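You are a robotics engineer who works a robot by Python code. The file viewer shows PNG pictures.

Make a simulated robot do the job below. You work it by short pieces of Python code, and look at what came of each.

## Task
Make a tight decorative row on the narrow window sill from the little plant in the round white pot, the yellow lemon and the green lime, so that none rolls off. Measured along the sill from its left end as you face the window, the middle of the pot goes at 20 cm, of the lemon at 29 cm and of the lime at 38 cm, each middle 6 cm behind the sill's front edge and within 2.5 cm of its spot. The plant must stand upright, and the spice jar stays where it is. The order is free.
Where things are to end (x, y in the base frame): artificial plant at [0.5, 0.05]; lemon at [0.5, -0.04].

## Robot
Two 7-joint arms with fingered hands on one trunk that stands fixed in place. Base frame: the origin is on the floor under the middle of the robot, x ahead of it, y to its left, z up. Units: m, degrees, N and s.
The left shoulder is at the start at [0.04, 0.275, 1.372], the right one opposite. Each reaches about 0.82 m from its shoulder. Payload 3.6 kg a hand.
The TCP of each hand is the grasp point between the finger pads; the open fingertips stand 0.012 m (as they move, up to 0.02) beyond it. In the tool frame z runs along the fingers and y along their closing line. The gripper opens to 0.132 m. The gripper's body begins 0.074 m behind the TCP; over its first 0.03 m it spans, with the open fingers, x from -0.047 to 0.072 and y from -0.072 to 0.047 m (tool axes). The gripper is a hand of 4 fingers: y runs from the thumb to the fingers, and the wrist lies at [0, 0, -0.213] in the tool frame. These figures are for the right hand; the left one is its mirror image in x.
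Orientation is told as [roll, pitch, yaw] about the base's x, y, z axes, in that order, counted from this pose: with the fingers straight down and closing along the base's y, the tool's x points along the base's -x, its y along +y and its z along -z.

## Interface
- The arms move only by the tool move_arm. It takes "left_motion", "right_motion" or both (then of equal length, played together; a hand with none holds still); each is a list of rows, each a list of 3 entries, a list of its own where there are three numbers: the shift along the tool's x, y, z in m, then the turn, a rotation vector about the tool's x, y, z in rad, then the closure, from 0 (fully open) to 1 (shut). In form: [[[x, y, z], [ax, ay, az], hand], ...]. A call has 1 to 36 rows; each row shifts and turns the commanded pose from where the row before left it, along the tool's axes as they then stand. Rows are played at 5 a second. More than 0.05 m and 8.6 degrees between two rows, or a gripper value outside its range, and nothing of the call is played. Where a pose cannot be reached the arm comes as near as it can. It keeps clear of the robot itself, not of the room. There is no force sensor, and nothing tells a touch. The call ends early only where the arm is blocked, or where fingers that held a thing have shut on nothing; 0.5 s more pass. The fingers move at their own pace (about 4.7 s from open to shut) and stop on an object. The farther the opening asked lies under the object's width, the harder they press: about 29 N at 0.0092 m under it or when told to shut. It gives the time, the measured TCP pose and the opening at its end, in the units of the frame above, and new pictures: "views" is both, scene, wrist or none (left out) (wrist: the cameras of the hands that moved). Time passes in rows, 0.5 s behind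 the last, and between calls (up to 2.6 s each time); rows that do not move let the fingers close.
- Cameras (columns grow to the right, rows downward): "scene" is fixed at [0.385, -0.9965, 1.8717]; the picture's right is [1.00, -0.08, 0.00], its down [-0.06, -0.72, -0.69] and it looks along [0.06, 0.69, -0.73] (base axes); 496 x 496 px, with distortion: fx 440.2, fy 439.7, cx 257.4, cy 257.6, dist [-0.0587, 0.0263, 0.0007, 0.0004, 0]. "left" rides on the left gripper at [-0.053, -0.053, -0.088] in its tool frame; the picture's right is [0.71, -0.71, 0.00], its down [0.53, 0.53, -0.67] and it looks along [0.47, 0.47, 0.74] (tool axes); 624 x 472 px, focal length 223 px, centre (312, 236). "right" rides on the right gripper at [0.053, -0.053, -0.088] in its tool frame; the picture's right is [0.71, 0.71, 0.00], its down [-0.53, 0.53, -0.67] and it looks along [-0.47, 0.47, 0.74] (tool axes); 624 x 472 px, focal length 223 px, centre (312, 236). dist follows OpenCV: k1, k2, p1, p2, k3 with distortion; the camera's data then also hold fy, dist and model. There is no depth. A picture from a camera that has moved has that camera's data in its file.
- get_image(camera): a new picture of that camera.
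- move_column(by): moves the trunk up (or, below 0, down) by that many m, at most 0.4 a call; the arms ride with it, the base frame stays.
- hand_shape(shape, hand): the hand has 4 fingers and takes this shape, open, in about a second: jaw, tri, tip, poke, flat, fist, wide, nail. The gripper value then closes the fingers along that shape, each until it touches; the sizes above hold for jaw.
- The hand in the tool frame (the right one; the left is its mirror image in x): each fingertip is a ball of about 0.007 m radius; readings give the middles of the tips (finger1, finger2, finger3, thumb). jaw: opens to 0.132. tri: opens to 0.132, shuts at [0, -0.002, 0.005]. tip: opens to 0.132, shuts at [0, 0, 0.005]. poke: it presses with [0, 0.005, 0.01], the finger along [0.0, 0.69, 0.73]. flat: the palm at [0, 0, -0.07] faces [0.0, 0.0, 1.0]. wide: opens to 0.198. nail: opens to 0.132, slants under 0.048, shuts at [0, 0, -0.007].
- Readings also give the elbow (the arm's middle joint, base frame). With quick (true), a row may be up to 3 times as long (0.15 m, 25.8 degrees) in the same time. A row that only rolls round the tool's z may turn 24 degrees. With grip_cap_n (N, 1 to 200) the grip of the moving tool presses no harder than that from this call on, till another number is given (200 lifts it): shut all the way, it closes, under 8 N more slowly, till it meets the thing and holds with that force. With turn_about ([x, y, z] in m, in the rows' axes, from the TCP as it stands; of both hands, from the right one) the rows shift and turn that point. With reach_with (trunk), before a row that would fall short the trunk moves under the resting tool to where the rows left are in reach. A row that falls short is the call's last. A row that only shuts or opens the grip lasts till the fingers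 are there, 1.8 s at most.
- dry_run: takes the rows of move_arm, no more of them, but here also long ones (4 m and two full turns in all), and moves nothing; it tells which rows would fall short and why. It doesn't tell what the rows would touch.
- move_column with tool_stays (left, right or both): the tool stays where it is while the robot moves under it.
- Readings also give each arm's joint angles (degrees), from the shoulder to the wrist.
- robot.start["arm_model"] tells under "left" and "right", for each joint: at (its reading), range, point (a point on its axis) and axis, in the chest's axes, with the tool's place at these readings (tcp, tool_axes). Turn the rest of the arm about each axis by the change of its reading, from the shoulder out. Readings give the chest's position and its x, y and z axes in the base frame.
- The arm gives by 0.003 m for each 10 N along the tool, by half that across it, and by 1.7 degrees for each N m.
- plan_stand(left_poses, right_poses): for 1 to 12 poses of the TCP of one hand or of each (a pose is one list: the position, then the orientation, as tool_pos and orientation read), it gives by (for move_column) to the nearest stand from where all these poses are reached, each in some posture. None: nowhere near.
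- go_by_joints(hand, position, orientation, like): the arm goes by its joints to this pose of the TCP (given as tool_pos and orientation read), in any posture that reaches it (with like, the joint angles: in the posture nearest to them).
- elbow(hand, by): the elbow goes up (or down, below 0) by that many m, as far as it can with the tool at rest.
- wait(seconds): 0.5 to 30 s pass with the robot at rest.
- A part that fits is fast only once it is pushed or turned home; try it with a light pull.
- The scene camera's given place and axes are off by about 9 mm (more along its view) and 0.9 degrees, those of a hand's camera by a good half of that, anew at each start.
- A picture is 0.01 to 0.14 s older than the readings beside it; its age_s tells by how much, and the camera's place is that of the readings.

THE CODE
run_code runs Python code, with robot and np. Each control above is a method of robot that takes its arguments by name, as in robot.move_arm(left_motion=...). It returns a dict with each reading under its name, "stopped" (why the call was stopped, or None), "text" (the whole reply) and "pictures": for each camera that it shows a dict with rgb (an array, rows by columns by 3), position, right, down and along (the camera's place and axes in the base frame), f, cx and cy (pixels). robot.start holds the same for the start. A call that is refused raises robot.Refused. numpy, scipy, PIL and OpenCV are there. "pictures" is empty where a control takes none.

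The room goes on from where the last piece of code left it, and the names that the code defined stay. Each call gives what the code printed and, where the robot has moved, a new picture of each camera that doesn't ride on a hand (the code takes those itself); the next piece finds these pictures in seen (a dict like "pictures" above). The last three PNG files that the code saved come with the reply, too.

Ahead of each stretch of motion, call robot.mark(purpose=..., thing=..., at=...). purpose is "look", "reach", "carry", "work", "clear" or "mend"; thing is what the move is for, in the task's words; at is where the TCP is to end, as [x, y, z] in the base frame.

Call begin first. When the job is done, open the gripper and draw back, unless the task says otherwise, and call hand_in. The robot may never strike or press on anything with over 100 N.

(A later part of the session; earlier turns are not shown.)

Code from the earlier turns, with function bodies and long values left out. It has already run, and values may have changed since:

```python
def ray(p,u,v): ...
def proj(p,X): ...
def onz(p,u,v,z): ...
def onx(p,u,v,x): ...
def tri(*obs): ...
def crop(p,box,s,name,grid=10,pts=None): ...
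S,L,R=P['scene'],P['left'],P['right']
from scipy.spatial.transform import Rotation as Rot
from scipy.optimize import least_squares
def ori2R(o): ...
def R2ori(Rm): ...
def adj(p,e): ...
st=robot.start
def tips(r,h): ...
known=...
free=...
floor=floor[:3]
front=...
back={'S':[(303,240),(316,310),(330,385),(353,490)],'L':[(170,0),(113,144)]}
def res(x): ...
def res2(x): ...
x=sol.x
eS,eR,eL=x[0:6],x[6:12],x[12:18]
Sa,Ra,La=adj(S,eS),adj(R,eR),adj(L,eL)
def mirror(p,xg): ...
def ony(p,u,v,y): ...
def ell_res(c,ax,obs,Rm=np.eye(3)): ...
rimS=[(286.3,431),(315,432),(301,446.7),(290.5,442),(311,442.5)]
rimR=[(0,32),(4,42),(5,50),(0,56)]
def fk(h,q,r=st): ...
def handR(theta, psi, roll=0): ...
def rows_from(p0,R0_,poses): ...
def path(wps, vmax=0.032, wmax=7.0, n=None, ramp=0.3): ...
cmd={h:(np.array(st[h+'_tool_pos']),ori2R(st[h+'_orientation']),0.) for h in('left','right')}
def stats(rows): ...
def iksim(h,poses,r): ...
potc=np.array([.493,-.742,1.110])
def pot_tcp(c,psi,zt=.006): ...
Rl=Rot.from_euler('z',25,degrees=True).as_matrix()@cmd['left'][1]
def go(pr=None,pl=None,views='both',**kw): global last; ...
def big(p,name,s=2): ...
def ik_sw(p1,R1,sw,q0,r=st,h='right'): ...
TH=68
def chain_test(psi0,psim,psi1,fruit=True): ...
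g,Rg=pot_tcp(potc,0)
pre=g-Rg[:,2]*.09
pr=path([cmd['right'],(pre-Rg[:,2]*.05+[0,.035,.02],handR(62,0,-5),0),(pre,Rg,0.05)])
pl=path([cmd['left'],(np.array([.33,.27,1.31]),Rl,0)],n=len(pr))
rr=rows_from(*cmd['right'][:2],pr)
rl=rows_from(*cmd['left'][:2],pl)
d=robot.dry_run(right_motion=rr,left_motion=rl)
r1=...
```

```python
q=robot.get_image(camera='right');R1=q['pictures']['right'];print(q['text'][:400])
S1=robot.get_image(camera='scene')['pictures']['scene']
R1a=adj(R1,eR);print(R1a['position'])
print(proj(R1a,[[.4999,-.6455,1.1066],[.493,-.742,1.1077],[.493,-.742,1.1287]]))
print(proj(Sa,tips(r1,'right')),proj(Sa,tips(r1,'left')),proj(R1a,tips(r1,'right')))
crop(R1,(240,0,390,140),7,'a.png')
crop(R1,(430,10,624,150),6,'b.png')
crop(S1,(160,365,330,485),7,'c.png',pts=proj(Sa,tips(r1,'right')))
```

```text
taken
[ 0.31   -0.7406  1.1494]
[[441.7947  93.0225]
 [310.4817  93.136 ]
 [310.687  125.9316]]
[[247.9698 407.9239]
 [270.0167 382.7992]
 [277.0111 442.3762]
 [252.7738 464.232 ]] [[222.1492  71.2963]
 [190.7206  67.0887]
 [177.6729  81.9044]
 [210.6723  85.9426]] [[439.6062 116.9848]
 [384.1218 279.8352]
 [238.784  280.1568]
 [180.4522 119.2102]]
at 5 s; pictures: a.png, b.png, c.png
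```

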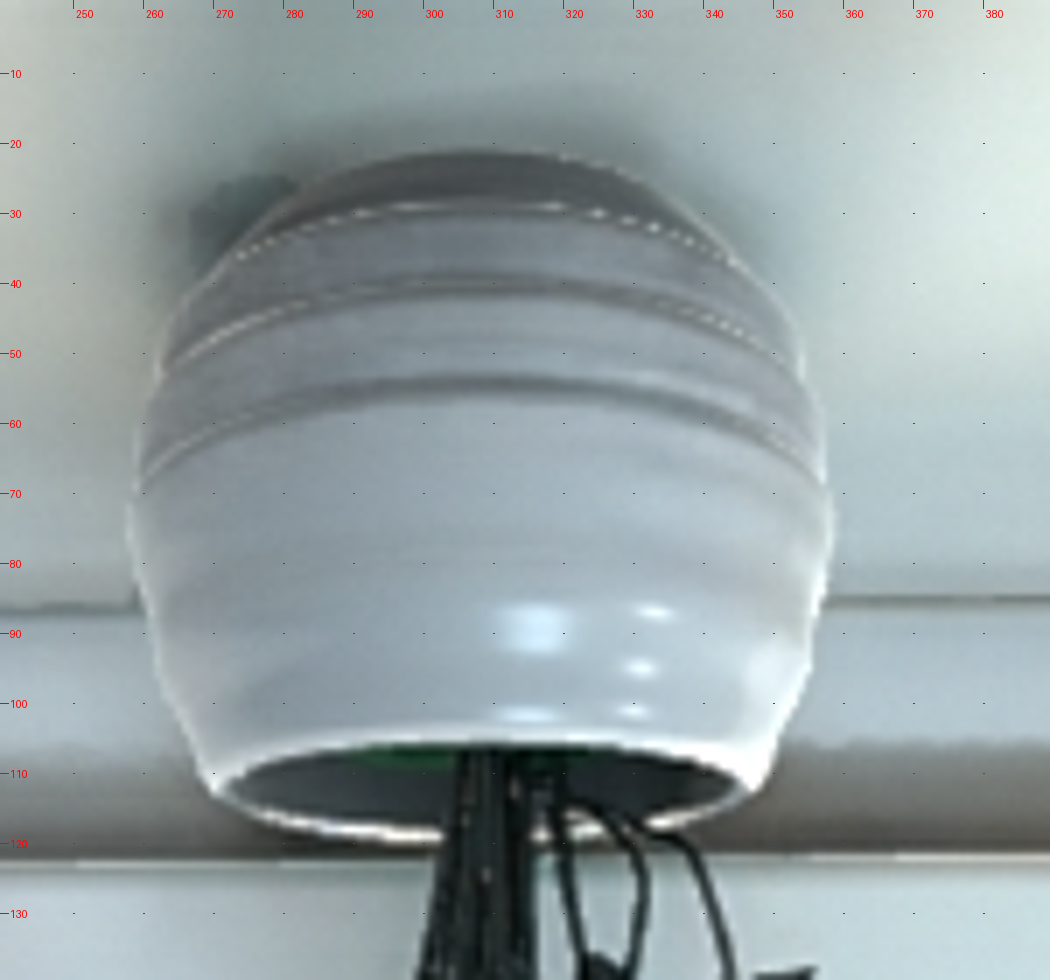

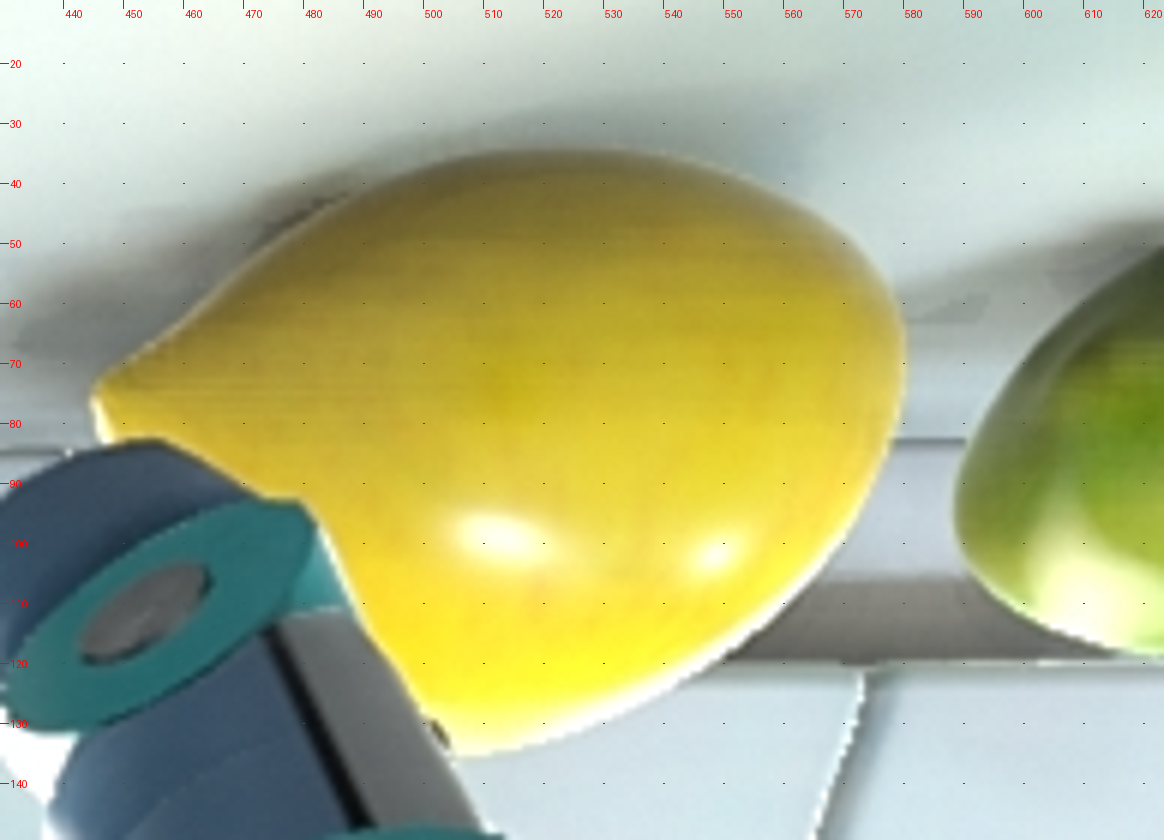

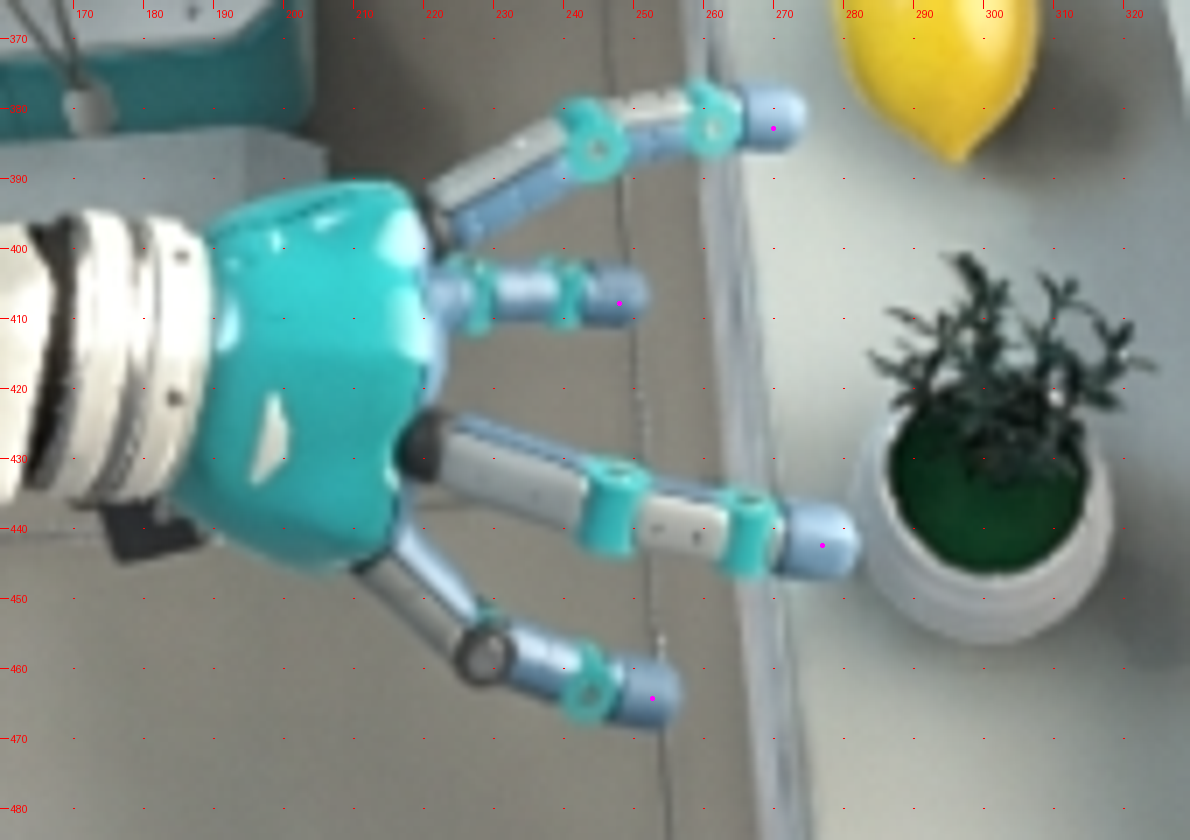

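```python
L1=robot.get_image(camera='left')['pictures']['left']
crop(S1,(160,40,250,100),10,'a.png',pts=proj(Sa,tips(r1,'left')))
crop(R1,(420,100,624,472),3,'b.png',grid=20)
crop(R1,(100,70,500,320),3,'c.png',grid=20,pts=proj(R1a,tips(r1,'right')))
print(tri((Sa,296,387),(R1a,445.5,76)),tri((Ra,87,97.3),(R1a,445.5,76)),tri((Sa,296,387),(Ra,87,97.3)))
print(tri((Sa,300.6,432),(R1a,308.5,112.5)))
print('handle end',tri((Sa,304.5,203),(R1a,551,366)),'top',tri((Sa,309,143),(R1a,524,433)))
```

```text
(array([ 0.5024, -0.6418,  1.0958]), [np.float64(0.0017499856844154997), np.float64(0.0017499856844154257)]) (array([ 0.5026, -0.6465,  1.0981]), [np.float64(0.003539284311189114), np.float64(0.003539284311188912)]) (array([ 0.5   , -0.6454,  1.1066]), [np.float64(0.000348964827209784), np.float64(0.00034896482720986577)])
(array([ 0.4939, -0.7411,  1.1207]), [np.float64(0.0026679006933931462), np.float64(0.0026679006933930677)])
handle end (array([ 0.5201, -0.443 ,  1.399 ]), [np.float64(0.0019536594212994905), np.float64(0.0019536594212993595)]) top (array([ 0.5157, -0.4428,  1.521 ]), [np.float64(0.002624220596967703), np.float64(0.0026242205969677036)])
at 5 s; pictures: a.png, b.png, c.png
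```

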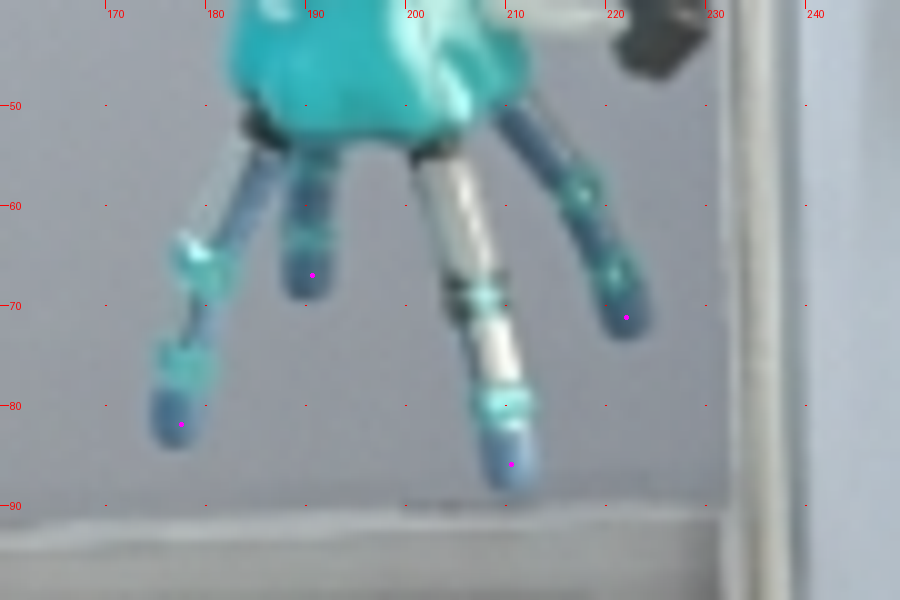

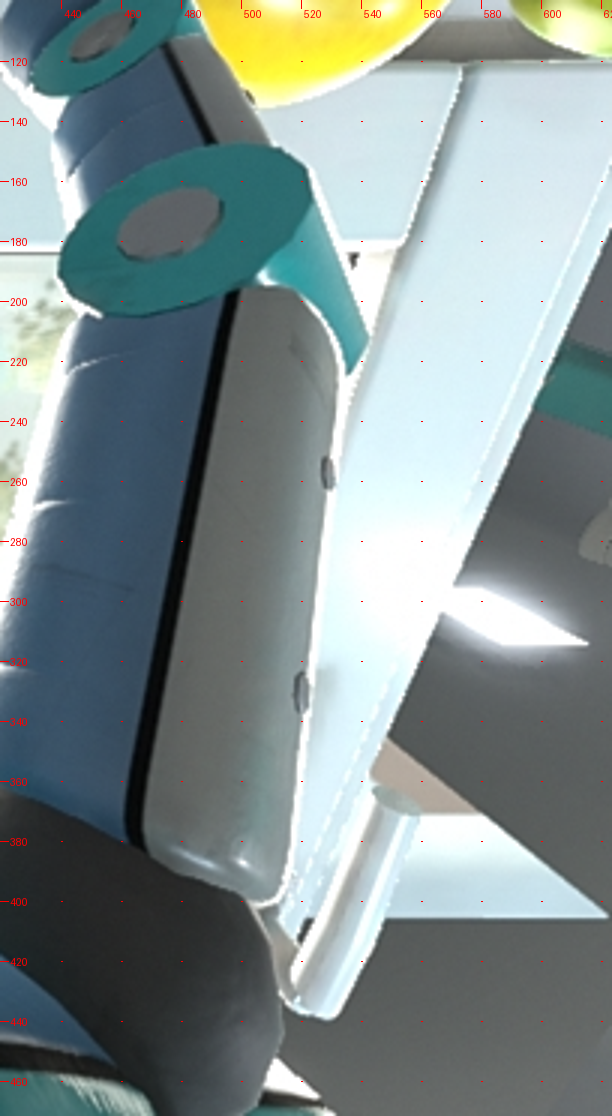

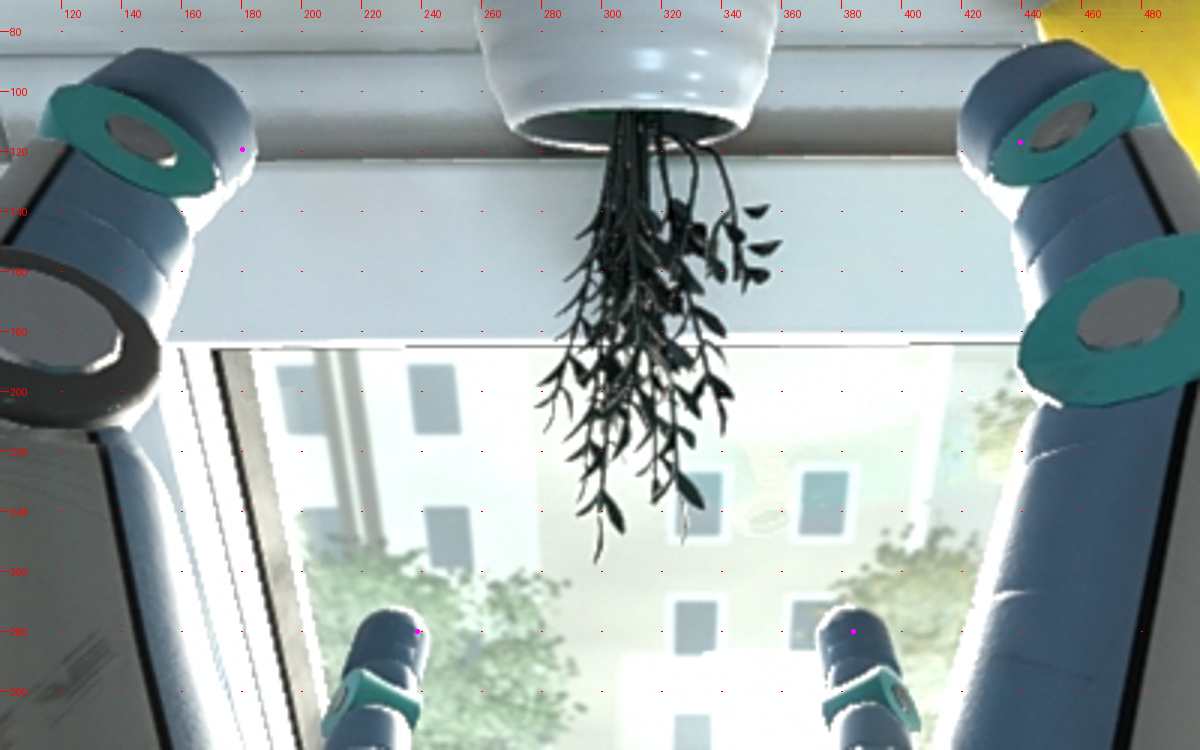

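```python
tr1,tl1=tips(r1,'right'),tips(r1,'left')
known2=known+[('S',tr1[0],(248,407.2)),('S',tr1[1],(270.2,381.6)),('S',tr1[2],(277.3,442)),('S',tr1[3],(252.6,463.8)),
  ('S',tl1[0],(222,71)),('S',tl1[1],(190.2,67.2)),('S',tl1[2],(177,82)),('S',tl1[3],(210.6,86)),
  ('R1',tr1[1],(382.7,281)),('R1',tr1[2],(232,281))]
free2=[dict(f) for f in free];free2[8]['R1']=(445.5,76);free2[8]['S']=(296,387.6);free2[8]['R']=(86.5,96.8)
free2.append({'S':(304.5,203),'R1':(551.5,366)})
rim={'S':rimS,'R':rimR,'R1':[(271.3,112.7),(346.5,112),(308,105.3),(308,118.3),(285,107),(333,106.6),(285,116.5)]}
base={'R1':[(308,21),(290,23.3),(325,23)]}
tipsil={3:[(148,85.5),(165,90),(178,103),(185,120)],0:[(452,83),(435,88),(423,102),(418.5,116)]}
back2={'S':[(330,385),(353,490)],'R':[(0,86),(88,138)],'R1':[(100,88),(250,86.5),(380,85),(585,83)]}
def res3(x):
    C={'S':adj(S,x[0:6]),'R':adj(R,x[6:12]+x[21:27]),'L':adj(L,x[12:18]),'R1':adj(R1,x[6:12]+x[27:33])}
    r=[x[0:3]/[.007,.007,.025],x[3:6]/.012,x[6:9]/[.004,.004,.008],x[9:12]/.008,x[12:15]/[.004,.004,.008],x[15:18]/.008,x[21:24]/.001,x[24:27]/.002,x[27:30]/.001,x[30:33]/.002]
    for c,X,uv in known2: r.append((proj(C[c],X)[0]-uv)/(.7 if c=='S' else 1.5))
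    zs,xf,xb=x[18:21];px,py,pz,prr,pb,rt,xb2=x[33:40];k=40
    for f in free2:
        for c,uv in f.items(): r.append((proj(C[c],x[k:k+3])[0]-uv)/(.6 if c!='R1' else 1.2))
        k+=3
    r.append([(x[40+27+2]-zs)/.003])
    for f in floor:
        for c,uv in f.items(): r.append((proj(C[c],[x[k],x[k+1],0])[0]-uv)/.5)
        k+=2
    for c,l in front.items():
        for u,v in l: r.append([(onz(C[c],u,v,zs)[0]-xf)/.004])
    for u,v in back['L']: r.append([(onz(C['L'],u,v,zs)[0]-xb)/.003])
    for c,l in back2.items():
        for u,v in l: r.append([(onz(C[c],u,v,zs)[0]-xb2)/.005])
    for c,l in rim.items():
        for u,v in l: r.append([(np.linalg.norm(onz(C[c],u,v,pz)[:2]-[px,py])-prr)/(.001 if c!='R1' else .002)])
    for u,v in base['R1']: r.append([(np.linalg.norm(onz(C['R1'],u,v,zs)[:2]-[px,py])-pb)/.001])
    r.append([(pb-.021)/.004,(rt-.007)/.001])
    for i,l in tipsil.items(): r.append(ell_res(tr1[i],np.ones(3)*rt,[(C['R1'],l)])/.0015)
    return np.concatenate(r)
x0=np.concatenate([x[:21],np.zeros(12),[.493,-.742,1.122,.025,.02,.007,.58],x[21:51],[.52,-.443,1.4],x[51:]])
sol=least_squares(res3,x0,x_scale=.01);y=sol.x
sd=np.sqrt(np.diag(np.linalg.inv(sol.jac.T@sol.jac)))
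print(sol.cost,len(sol.fun));print(y[:18].reshape(3,6),y[18:21],sd[18:21]);print(y[21:33]);print('pot',y[33:40],sd[33:40]);print(y[40:73].reshape(-1,3));print(sol.fun.round(1))
eS,eR,eL=y[0:6],y[6:12],y[12:18];zs=y[18]
Sa,Ra,La,R1a=adj(S,eS),adj(R,eR+y[21:27]),adj(L,eL),adj(R1,eR+y[27:33])
px,py=y[33:35]
for uv in [(268,110),(262.5,95),(259.5,82),(258,73),(259,62),(262,50),(268,39),(278,29),(349,110),(355,96),(357.5,82),(358.5,73),(357,62),(353.5,48),(346,37),(337,28),(360,150),(279,204),(298,257)]:
    o,d=ray(R1a,*uv);t=((np.array([px,py])-o[:2])@d[:2])/(d[:2]@d[:2]);X=o+t*d;print(uv,round(X[1]-py,4),round(np.linalg.norm(X[:2]-[px,py]),4),round(X[2],4))
```

```text
18.626388528812488 186
[[ 0.0009  0.0036 -0.0422 -0.0143  0.0104 -0.0058]
 [ 0.0038  0.0011  0.0084  0.0027 -0.0042  0.0059]
 [ 0.0006 -0.0003 -0.0098  0.0034 -0.0032  0.0032]] [1.0841 0.4438 0.5852] [0.0012 0.0014 0.003 ]
[ 0.0001 -0.0001  0.0001  0.0004 -0.0001  0.0004  0.0002  0.0002  0.
 -0.0003 -0.0001  0.    ]
pot [ 0.4935 -0.7402  1.1229  0.0254  0.0273  0.0068  0.5803] [0.0008 0.0007 0.0006 0.0004 0.002  0.0005 0.0028]
[[ 0.1854 -0.0976  0.2379]
 [ 0.0095 -0.097   0.236 ]
 [-0.1961  0.0999  0.2364]
 [ 0.1276 -0.1601  0.2404]
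 [ 0.1883  0.1089  0.2422]
 [-0.1786 -0.1063  0.2406]
 [ 0.4999 -0.3649  1.1854]
 [ 0.5009 -0.5035  1.105 ]
 [ 0.5011 -0.6443  1.0997]
 [ 0.5852  0.2171  1.0832]
 [ 0.522  -0.4441  1.3983]]
[ 0.1  0.5 -1.7 -1.2  0.9 -0.5  0.9  0.3  1.   0.3 -0.5  0.7  0.2 -0.1
 -1.2  0.4 -0.4  0.4  0.1 -0.1  0.1  0.2 -0.1  0.2  0.2  0.2  0.  -0.1
 -0.1  0.  -0.3 -0.2 -0.2  0.3 -0.7  0.1 -0.2 -0.7 -0.   0.2  1.1  0.2
  0.9 -0.6  0.1  0.4 -0.1  1.  -0.1 -0.4  0.5 -0.2 -0.3  0.5  0.2 -0.
  0.5 -0.  -0.4 -0.   0.3  0.2 -0.2  0.4 -0.2 -0.1  0.1 -0.  -0.2 -0.2
 -0.1 -0.  -0.3  0.  -0.   0.1 -0.4 -0.1 -0.3  0.1  0.5  0.4 -0.   0.3
  0.5  0.7  0.1  0.5  0.3  0.7  0.3  0.1  0.1 -0.1 -0.2 -0.2 -0.1  0.2
 -0.   0.   0.   0.   0.  -0.   0.  -0.   0.1  0.2  0.2 -0.1 -0.   0.2
 -0.8 -0.2 -0.2 -0.2 -0.1 -0.  -0.1 -0.1 -0.3  0.2 -0.8  0.2 -0.9 -0.4
 -0.7  0.  -0.   0.  -0.1 -0.3  0.2 -0.1  0.4 -0.2  0.2 -0.3  0.2  0.1
 -0.8 -0.6  0.1  0.1  0.2  0.5  0.4 -0.1  0.1 -1.6 -1.2  1.2  0.4  0.4
  0.4  0.2  0.2 -0.2  0.4  0.2  0.1 -0.3  0.3 -0.3  0.   0.2  0.7  0.4
 -0.5 -0.3 -0.2 -0.2 -0.6  0.4  0.1 -0.1  1.6 -0.2  0.5 -0.2 -0.6  0.2
  0.1 -0.3 -0.3  0.3]
(268, 110) -0.0283 0.0287 1.1219
(262.5, 95) -0.0311 0.0317 1.1132
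(259.5, 82) -0.0324 0.033 1.1059
(258, 73) -0.0329 0.0336 1.101
(259, 62) -0.0318 0.0324 1.0949
(262, 50) -0.0295 0.03 1.0884
(268, 39) -0.0255 0.0259 1.0822
(278, 29) -0.0191 0.0193 1.0765
(349, 110) 0.0275 0.0278 1.1221
(355, 96) 0.031 0.0314 1.114
(357.5, 82) 0.0321 0.0326 1.1061
(358.5, 73) 0.0324 0.0329 1.1012
(357, 62) 0.0312 0.0316 1.0951
(353.5, 48) 0.0286 0.0289 1.0874
(346, 37) 0.0238 0.0239 1.0811
(337, 28) 0.018 0.0181 1.076
(360, 150) 0.0362 0.0369 1.1481
(279, 204) -0.0246 0.0249 1.1874
(298, 257) -0.0111 0.0111 1.235
at 5 s; pictures: none, as the robot has not moved
```

```python
lemS=[(293,345.3),(283,350),(278.5,362),(280.5,375),(305,376),(308.2,366),(305,353),(299,347)]
lemR1=[(525,34),(500,37),(480,45.5),(550,38.5),(570,50),(580.5,67),(576,88),(560,110),(535,126.5),(510,135.3)]
s=least_squares(lambda q:ell_res(q[:3],np.array([q[3],q[4],q[3]]),[(Sa,lemS),(R1a,lemR1)]),[.5,-.6,1.11,.028,.037]);print('lemon',s.x,(s.fun*1000).round(1));lem=s.x
limS=[(285,312.6),(278,317),(275.5,325),(278,334),(287,339.3),(295,335.5),(298.2,327),(295,317)]
limR=[(177,147.3),(166,150),(162.3,158),(168,171),(185,179.3),(196,175),(198,165),(190,153)]
limR1=[(620,52),(600,67),(591,82),(588.5,95),(595,108),(612,117)]
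s=least_squares(lambda q:ell_res(q[:3],np.array([q[3],q[4],q[5]]),[(Sa,limS),(Ra,limR),(R1a,limR1)]),[.5,-.5,1.11,.024,.028,.024]);print('lime',s.x,(s.fun*1000).round(1));lim=s.x
def sync(r): cmd['right']=(np.array(r['right_tool_pos']),cmd['right'][1],cmd['right'][2])
sync(r1)
def pot_tcp(c,psi,zt=.006):
    Rm=handR(TH,psi);return c-Rm@np.array([.0283,-.0283,zt]),Rm
potc=np.array([.4945,-.7402,1.1035])
g,Rg=pot_tcp(potc,0);print(g)
pr=path([cmd['right'],(g,Rg,.05)],vmax=.014)
r2=go(pr)
big(r2['pictures']['right'],'a.png');crop(r2['pictures']['scene'],(200,350,370,490),6,'b.png')
```

```text
lemon [ 0.5014 -0.5995  1.1088  0.0301  0.0406] [ 0.8 -0.1 -0.5  0.8 -3.3 -0.9  1.2  1.3  0.2  1.8  2.3 -1.3 -1.4 -0.5
 -0.6 -0.1 -0.   0.4]
lime [ 0.5016 -0.5021  1.1028  0.0244  0.0293  0.0245] [ 1.2  0.8  0.3  0.5  0.4 -0.4 -0.3  0.5 -0.1 -0.1 -0.1  0.6  0.6 -0.9
 -1.5 -0.8  0.7  1.1 -0.1 -0.6 -1.1 -0.6]
[ 0.5039 -0.7402  1.1429]
t: 7.7
left_tool_pos: [0.3286, 0.2684, 1.3105]
left_orientation: [-0.3, 0.0, 24.7]
left_finger_gap: 0.1316
left_shape: jaw
left_fingertips: [[-0.0727, 0.0, 0.0052], [0.0, 0.0727, 0.0043], [0.0735, -0.0006, 0.0054], [0.0002, -0.0727, 0.0049]]
left_joint angles: [93.2, 80.4, -60.8, 125.4, -62.1, 98.5, 3.9]
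left_elbow: [0.2031, 0.5244, 1.468]
right_tool_pos: [0.5045, -0.7405, 1.1446]
right_orientation: [60.3, -40.9, -69.6]
right_finger_gap: 0.1255
right_shape: jaw
right_fingertips: [[0.0698, -0.0002, 0.0053], [-0.0005, 0.0699, 0.0051], [-0.07, 0.0008, 0.0057], [0.001, -0.0701, 0.0059]]
right_joint angles: [68.4, 90.6, -123.9, 59.5, 65.1, 37.7, 8.3]
right_elbow: [0.1383, -0.5757, 1.3932]
right joints allow a turn about the tool's z of: [160.0, -190.0]
trunk travel left (down, up): [-0.624, 0.052]
chest position: [0.0013, -0.0006, 1.3459]
chest axes: [[1.0, 0.0, -0.0015], [0.0, 1.0, 0.0001], [0.0015, -0.0001, 1.0]]
stopped None
err [ 0.0006 -0.0003  0.0017] [ 0.0736 -0.007  -0.1083]
at 8 s; pictures: scene, a.png, b.png
```

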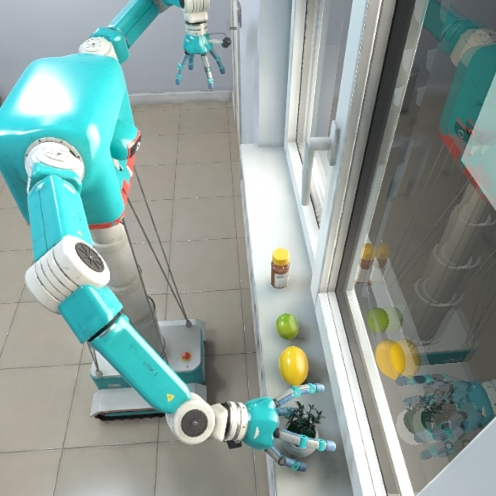

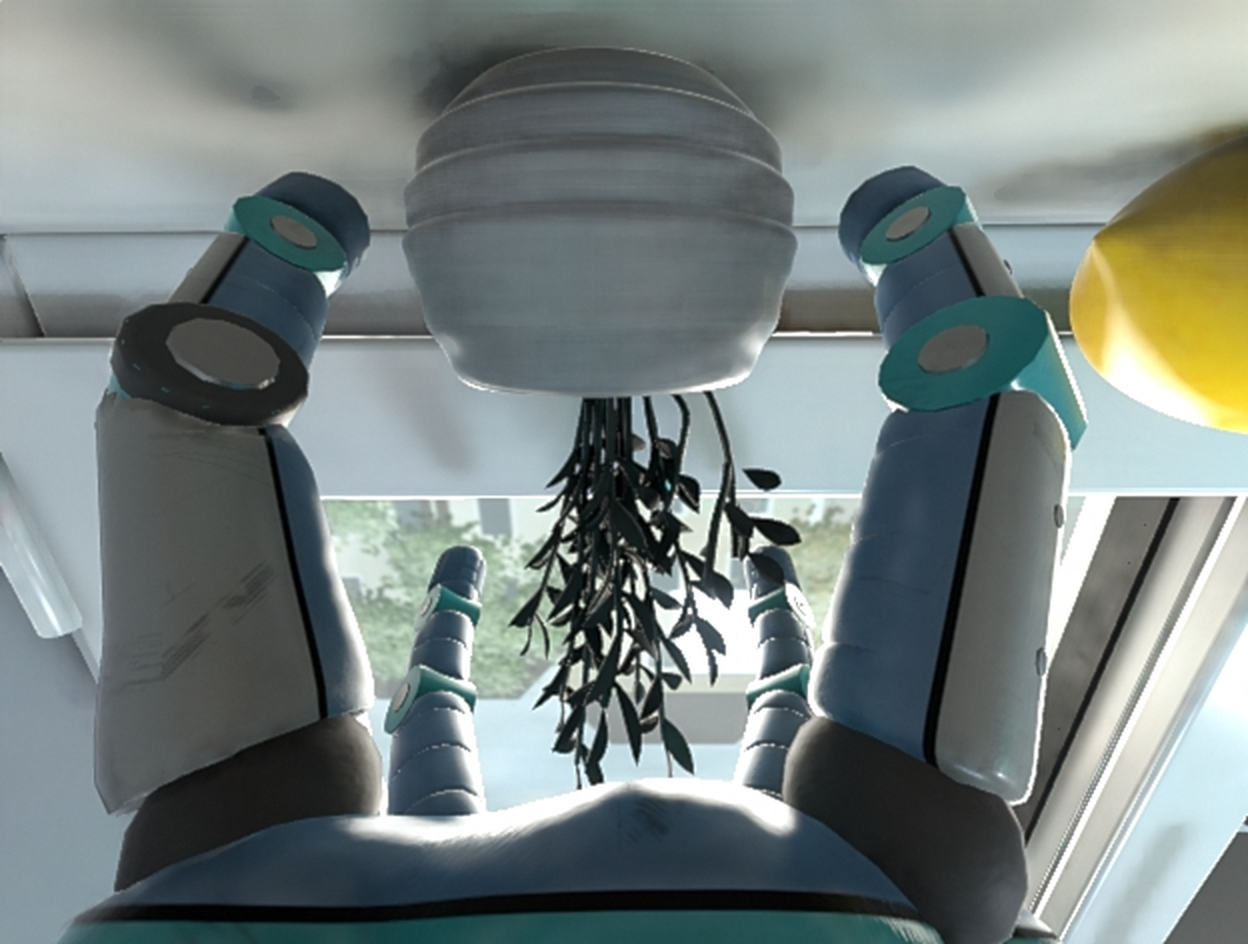

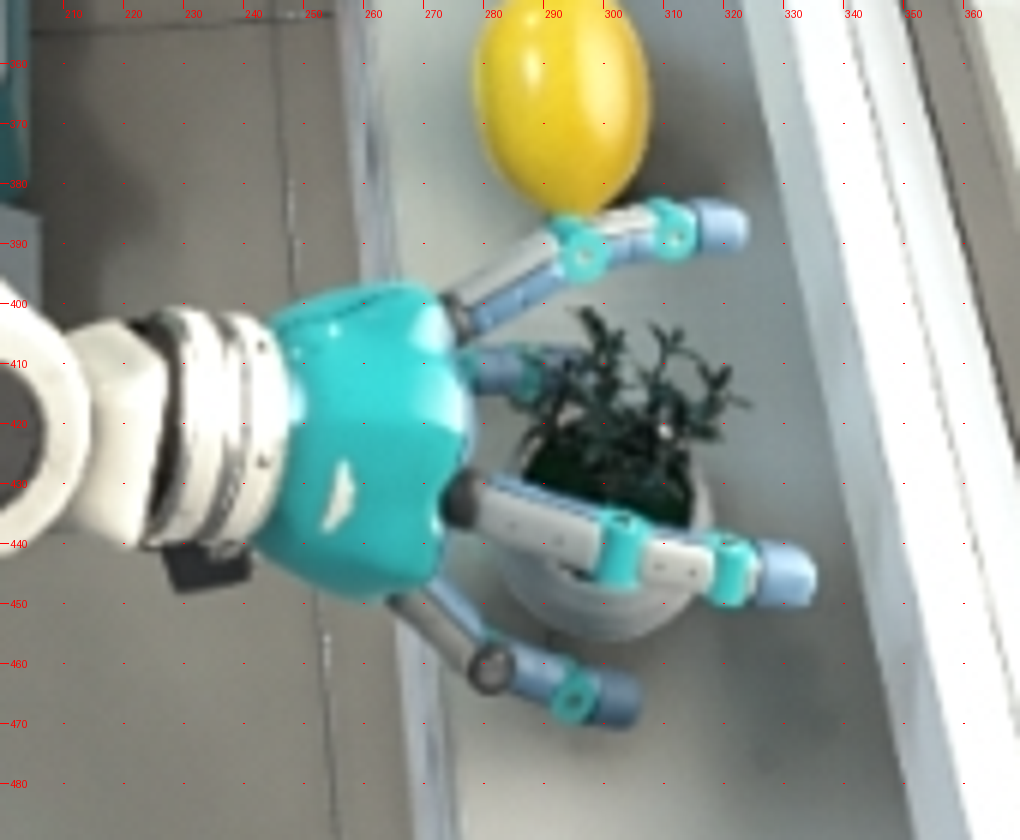

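```python
R2a=adj(r2['pictures']['right'],eR)
for uv in [(200.8,121.3),(398.3,119.8),(202,103),(397,100),(208,76),(390,75),(229,187),(376,185)]:
    o,d=ray(R2a,*uv);t=((np.array([px,py])-o[:2])@d[:2])/(d[:2]@d[:2]);X=o+t*d;print(uv,round(X[1]-py,4),round(np.linalg.norm(X[:2]-[px,py]),4),round(X[2],4))
print(tips(r2,'right'))
print('base front',tri((R2a,299,23),(R1a,308,21)))
print('ridge',tri((R2a,300,100),(R1a,308,53.5)))
```

```text
(200.8, 121.3) -0.0305 0.0335 1.1016
(398.3, 119.8) 0.031 0.0328 1.1012
(202, 103) -0.0297 0.0324 1.0965
(397, 100) 0.0302 0.0318 1.0955
(208, 76) -0.0275 0.0296 1.089
(390, 75) 0.0278 0.029 1.0884
(229, 187) -0.026 0.0278 1.122
(376, 185) 0.0267 0.0277 1.1219
[[ 0.491  -0.6912  1.0968]
 [ 0.528  -0.6915  1.1889]
 [ 0.5284 -0.7895  1.1888]
 [ 0.4911 -0.7893  1.0957]]
base front (array([ 0.4874, -0.7403,  1.0744]), [np.float64(6.0569178193520814e-05), np.float64(6.056917819324995e-05)])
ridge (array([ 0.4627, -0.7397,  1.0996]), [np.float64(0.00043228428252466193), np.float64(0.0004322842825246958)])
at 8 s; pictures: none, as the robot has not moved
```

```python
p0,Rg,_=cmd['right']
g2=p0+[0,0,-.002]
pr=[(p0+[0,0,-.001],Rg,.10),(g2,Rg,.15),(g2,Rg,.34)]
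r3=go(pr,grip_cap_n=18)
print(tips(r3,'right'))
big(r3['pictures']['right'],'a.png');crop(r3['pictures']['scene'],(200,350,370,490),6,'b.png')
```

```text
t: 9.5
left_tool_pos: [0.3286, 0.2683, 1.3105]
left_orientation: [-0.3, 0.0, 24.7]
left_finger_gap: 0.1316
left_shape: jaw
left_fingertips: [[-0.0727, 0.0, 0.0052], [0.0, 0.0727, 0.0043], [0.0735, -0.0006, 0.0054], [0.0002, -0.0727, 0.0049]]
left_joint angles: [93.2, 80.4, -60.8, 125.4, -62.1, 98.5, 3.9]
left_elbow: [0.2031, 0.5244, 1.468]
right_tool_pos: [0.5048, -0.7401, 1.1438]
right_orientation: [60.2, -40.9, -69.6]
right_finger_gap: 0.0727
right_shape: jaw
right_fingertips: [[0.0468, 0.0003, 0.0054], [-0.0001, 0.0278, 0.0028], [-0.0278, -0.0002, 0.0039], [-0.0001, -0.0494, 0.0048]]
right_joint angles: [68.3, 90.7, -123.7, 59.8, 65.4, 37.6, 7.9]
right_elbow: [0.1383, -0.5757, 1.3932]
right joints allow a turn about the tool's z of: [160.0, -190.0]
trunk travel left (down, up): [-0.624, 0.052]
chest position: [0.0013, -0.0007, 1.3459]
chest axes: [[1.0, 0.0, -0.0016], [0.0, 1.0, 0.0002], [0.0016, -0.0002, 1.0]]
stopped None
err [0.0009 0.0001 0.0029] [ 0.0472  0.0638 -0.1738]
[[ 0.4976 -0.7067  1.1113]
 [ 0.5149 -0.7206  1.161 ]
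 [ 0.5157 -0.7599  1.1604]
 [ 0.496  -0.775   1.1097]]
at 10 s; pictures: scene, a.png, b.png
```

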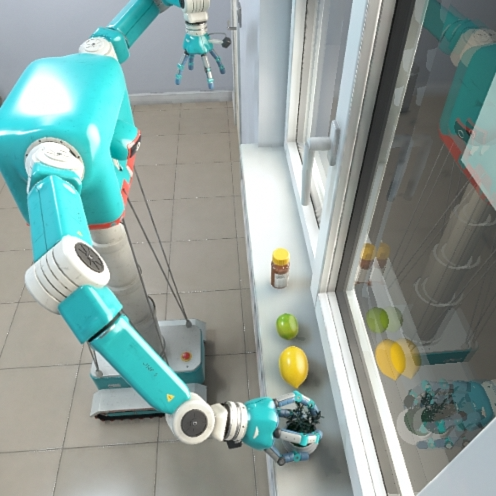

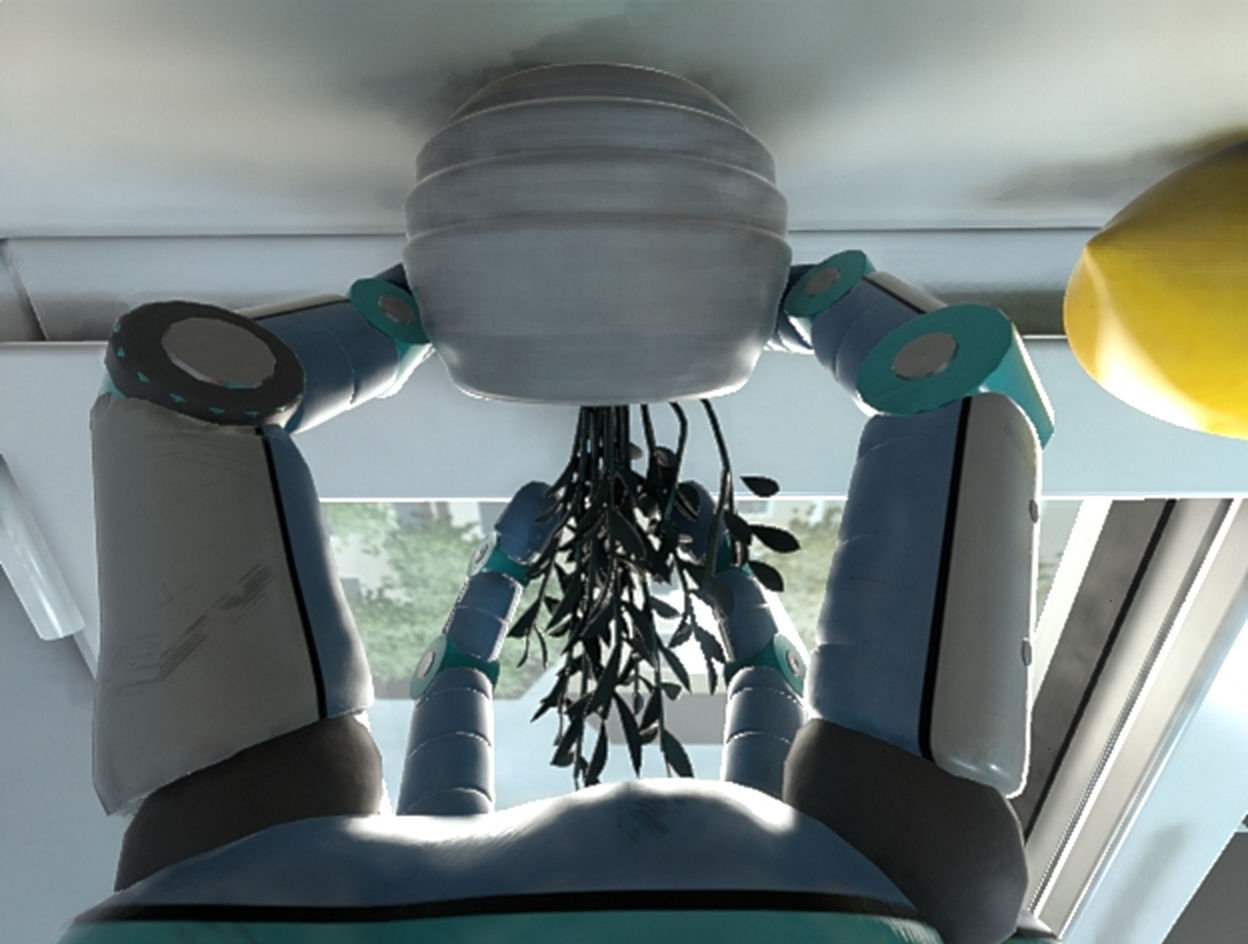

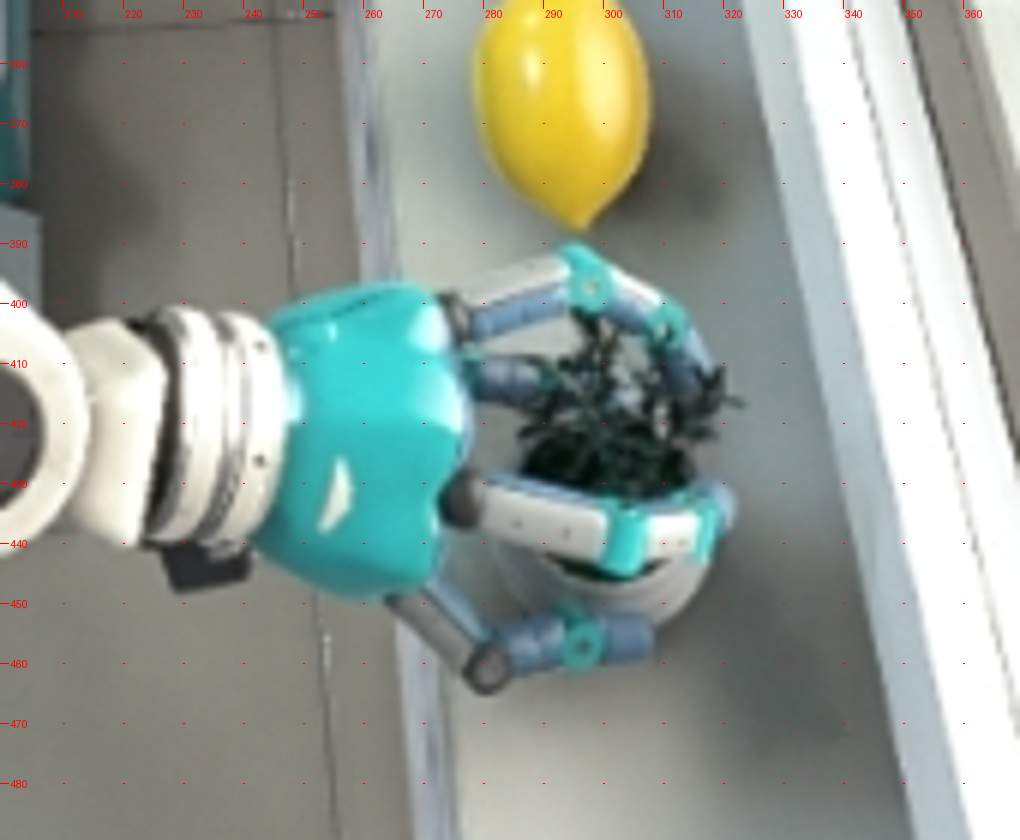

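```python
q=robot.get_image(camera='right');print({k:v for k,v in q.items() if k!='pictures'});R3=q['pictures']['right']
big(R3,'a.png');crop(seen['scene'],(200,350,370,490),6,'b.png')
print(R3['position'],r3['pictures']['right']['position'],r2['pictures']['right']['position'])
```

```text
{'stopped': None, 'text': 'taken', 'taken': ''}
[ 0.3962 -0.7405  1.1066] [ 0.3962 -0.7405  1.1066] [ 0.3961 -0.74    1.1082]
at 10 s; pictures: a.png, b.png
```

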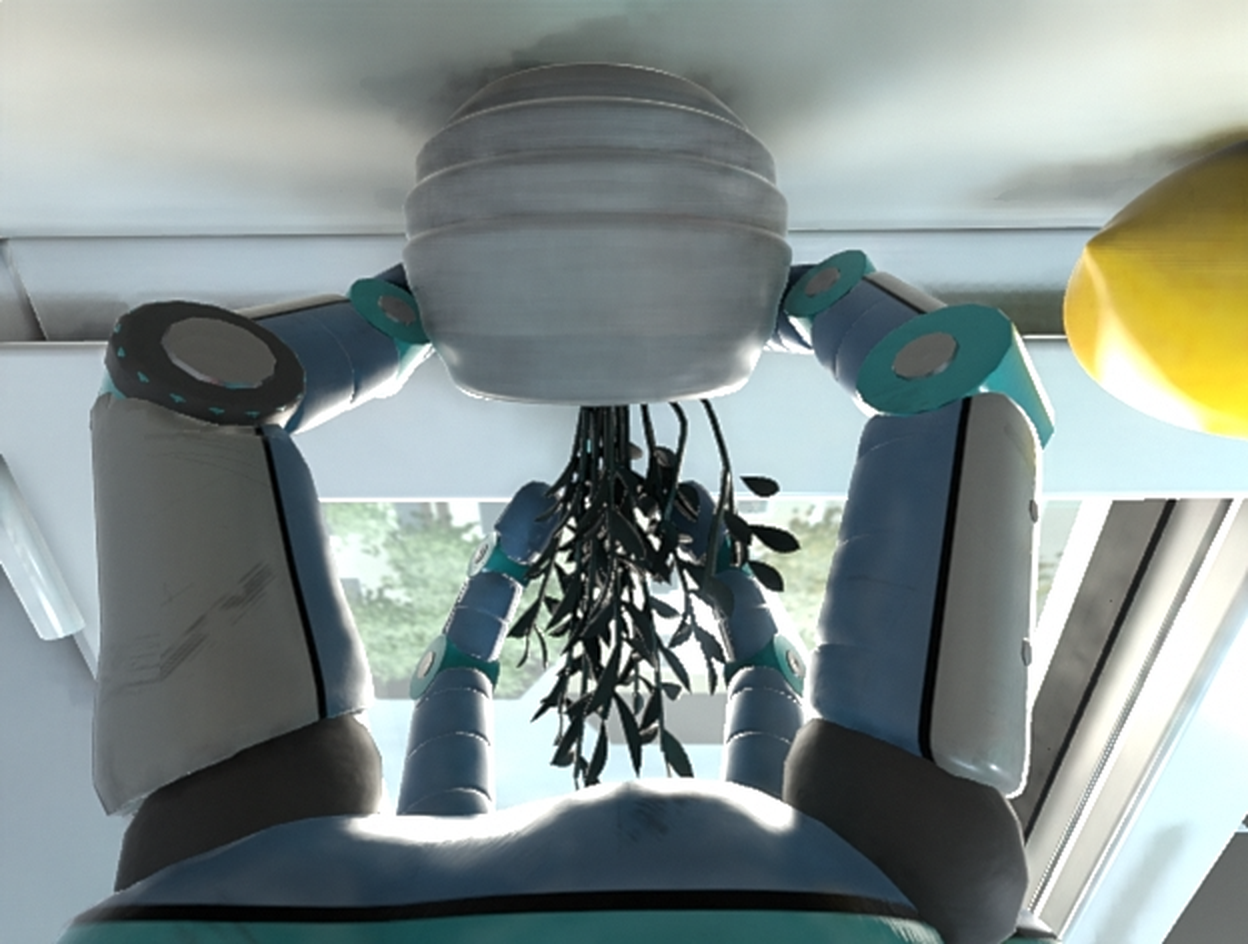

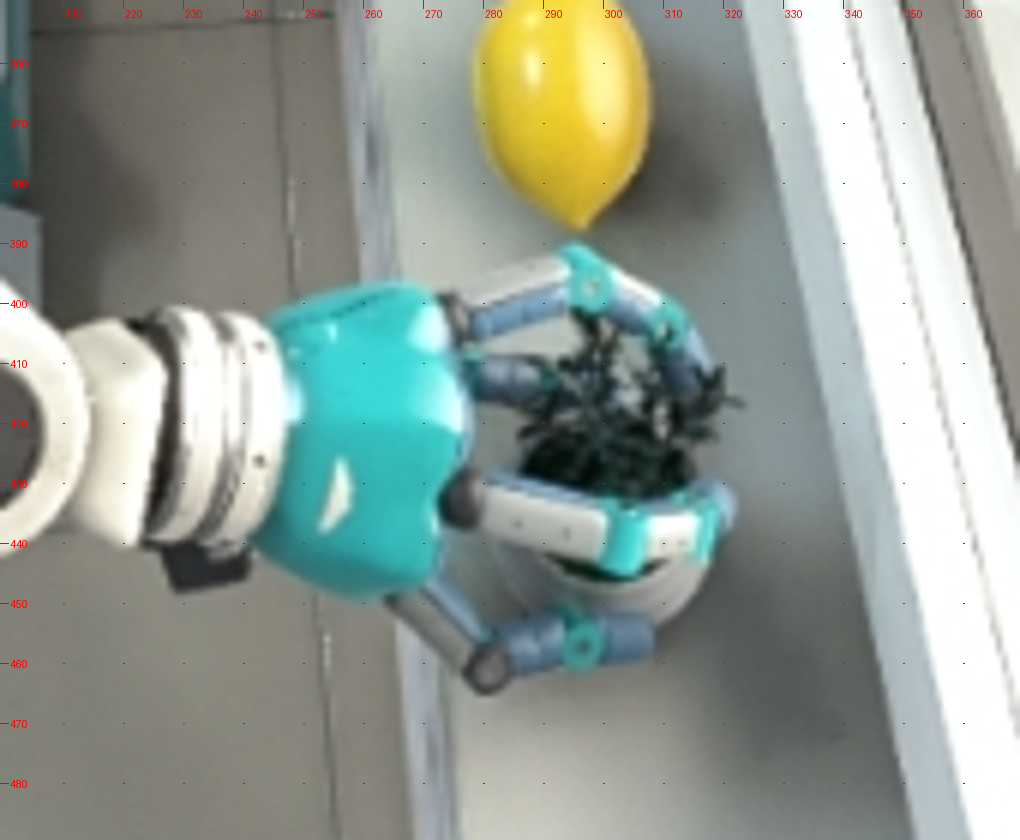

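```python
p0,Rg,gc=cmd['right']
pot0=np.array([.4935,-.7405,1.1035])
off=Rg.T@(p0-pot0)
def PT(x_,y_,dz,psi):
    Rm=handR(TH,psi);return (np.array([x_,y_,1.1035+dz])+Rm@off,Rm,gc)
lift=PT(.4935,-.7405,.03,0)
def carry(psi1): return path([lift,PT(.485,-.70,.095,3),PT(.47,-.55,.135,17),PT(.468,-.365,.142,psi1*.72),PT(.48,-.24,.125,psi1*.9),PT(.497,-.05,.05,psi1),PT(.501,.047,.02,psi1)],vmax=.034,ramp=.25)
for psi1 in (35,40,45,50,55):
    c=carry(psi1);e=PT(.501,.047,0,psi1)
    ch=[lift]+c[1::2]+[e,(e[0]-e[1][:,2]*.1,e[1],gc)]
    print(psi1,len(c),robot.dry_run(right_motion=rows_from(p0,Rg,ch))['text'].split('\n')[0][:200])
robot.mark(purpose='carry',thing='little plant in the round white pot',at=[float(v) for v in PT(.501,.047,0,45)[0]])
r4=go(path([cmd['right'],lift],vmax=.009))
big(r4['pictures']['right'],'a.png');crop(r4['pictures']['scene'],(200,350,370,490),6,'b.png')
```

```text
35 34 every row is in reach
40 34 right hand would fall short: row 17, 18, 19, 20 (row 17: joint 5, 7 at its end (1 is at the shoulder); short by 0.02 m and 1.0 degrees; another posture of the arm reaches the last pose; with reach_wit
45 34 every row is in reach
50 34 every row is in reach
55 34 every row is in reach
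t: 11.0
left_tool_pos: [0.3285, 0.2684, 1.3105]
left_orientation: [-0.3, 0.0, 24.7]
left_finger_gap: 0.1316
left_shape: jaw
left_fingertips: [[-0.0727, 0.0, 0.0052], [0.0, 0.0727, 0.0043], [0.0735, -0.0006, 0.0054], [0.0002, -0.0727, 0.0049]]
left_joint angles: [93.2, 80.4, -60.8, 125.4, -62.1, 98.5, 3.9]
left_elbow: [0.2031, 0.5244, 1.468]
right_tool_pos: [0.5038, -0.741, 1.1709]
right_orientation: [60.1, -40.9, -69.6]
right_finger_gap: 0.0866
right_shape: jaw
right_fingertips: [[0.0504, 0.0004, 0.0047], [-0.0002, 0.0499, 0.0054], [-0.0503, -0.0006, 0.0049], [-0.0001, -0.0494, 0.0048]]
right_joint angles: [73.7, 94.3, -124.4, 62.5, 58.9, 34.9, 12.3]
right_elbow: [0.1244, -0.5778, 1.4107]
right joints allow a turn about the tool's z of: [160.0, -190.0]
trunk travel left (down, up): [-0.624, 0.052]
chest position: [0.0012, -0.0006, 1.3459]
chest axes: [[1.0, -0.0001, -0.0015], [0.0001, 1.0, 0.0], [0.0015, 0.0, 1.0]]
stopped None
err [-0.0001 -0.0008  0.    ] [ 0.0208  0.1346 -0.2393]
at 11 s; pictures: scene, a.png, b.png
```

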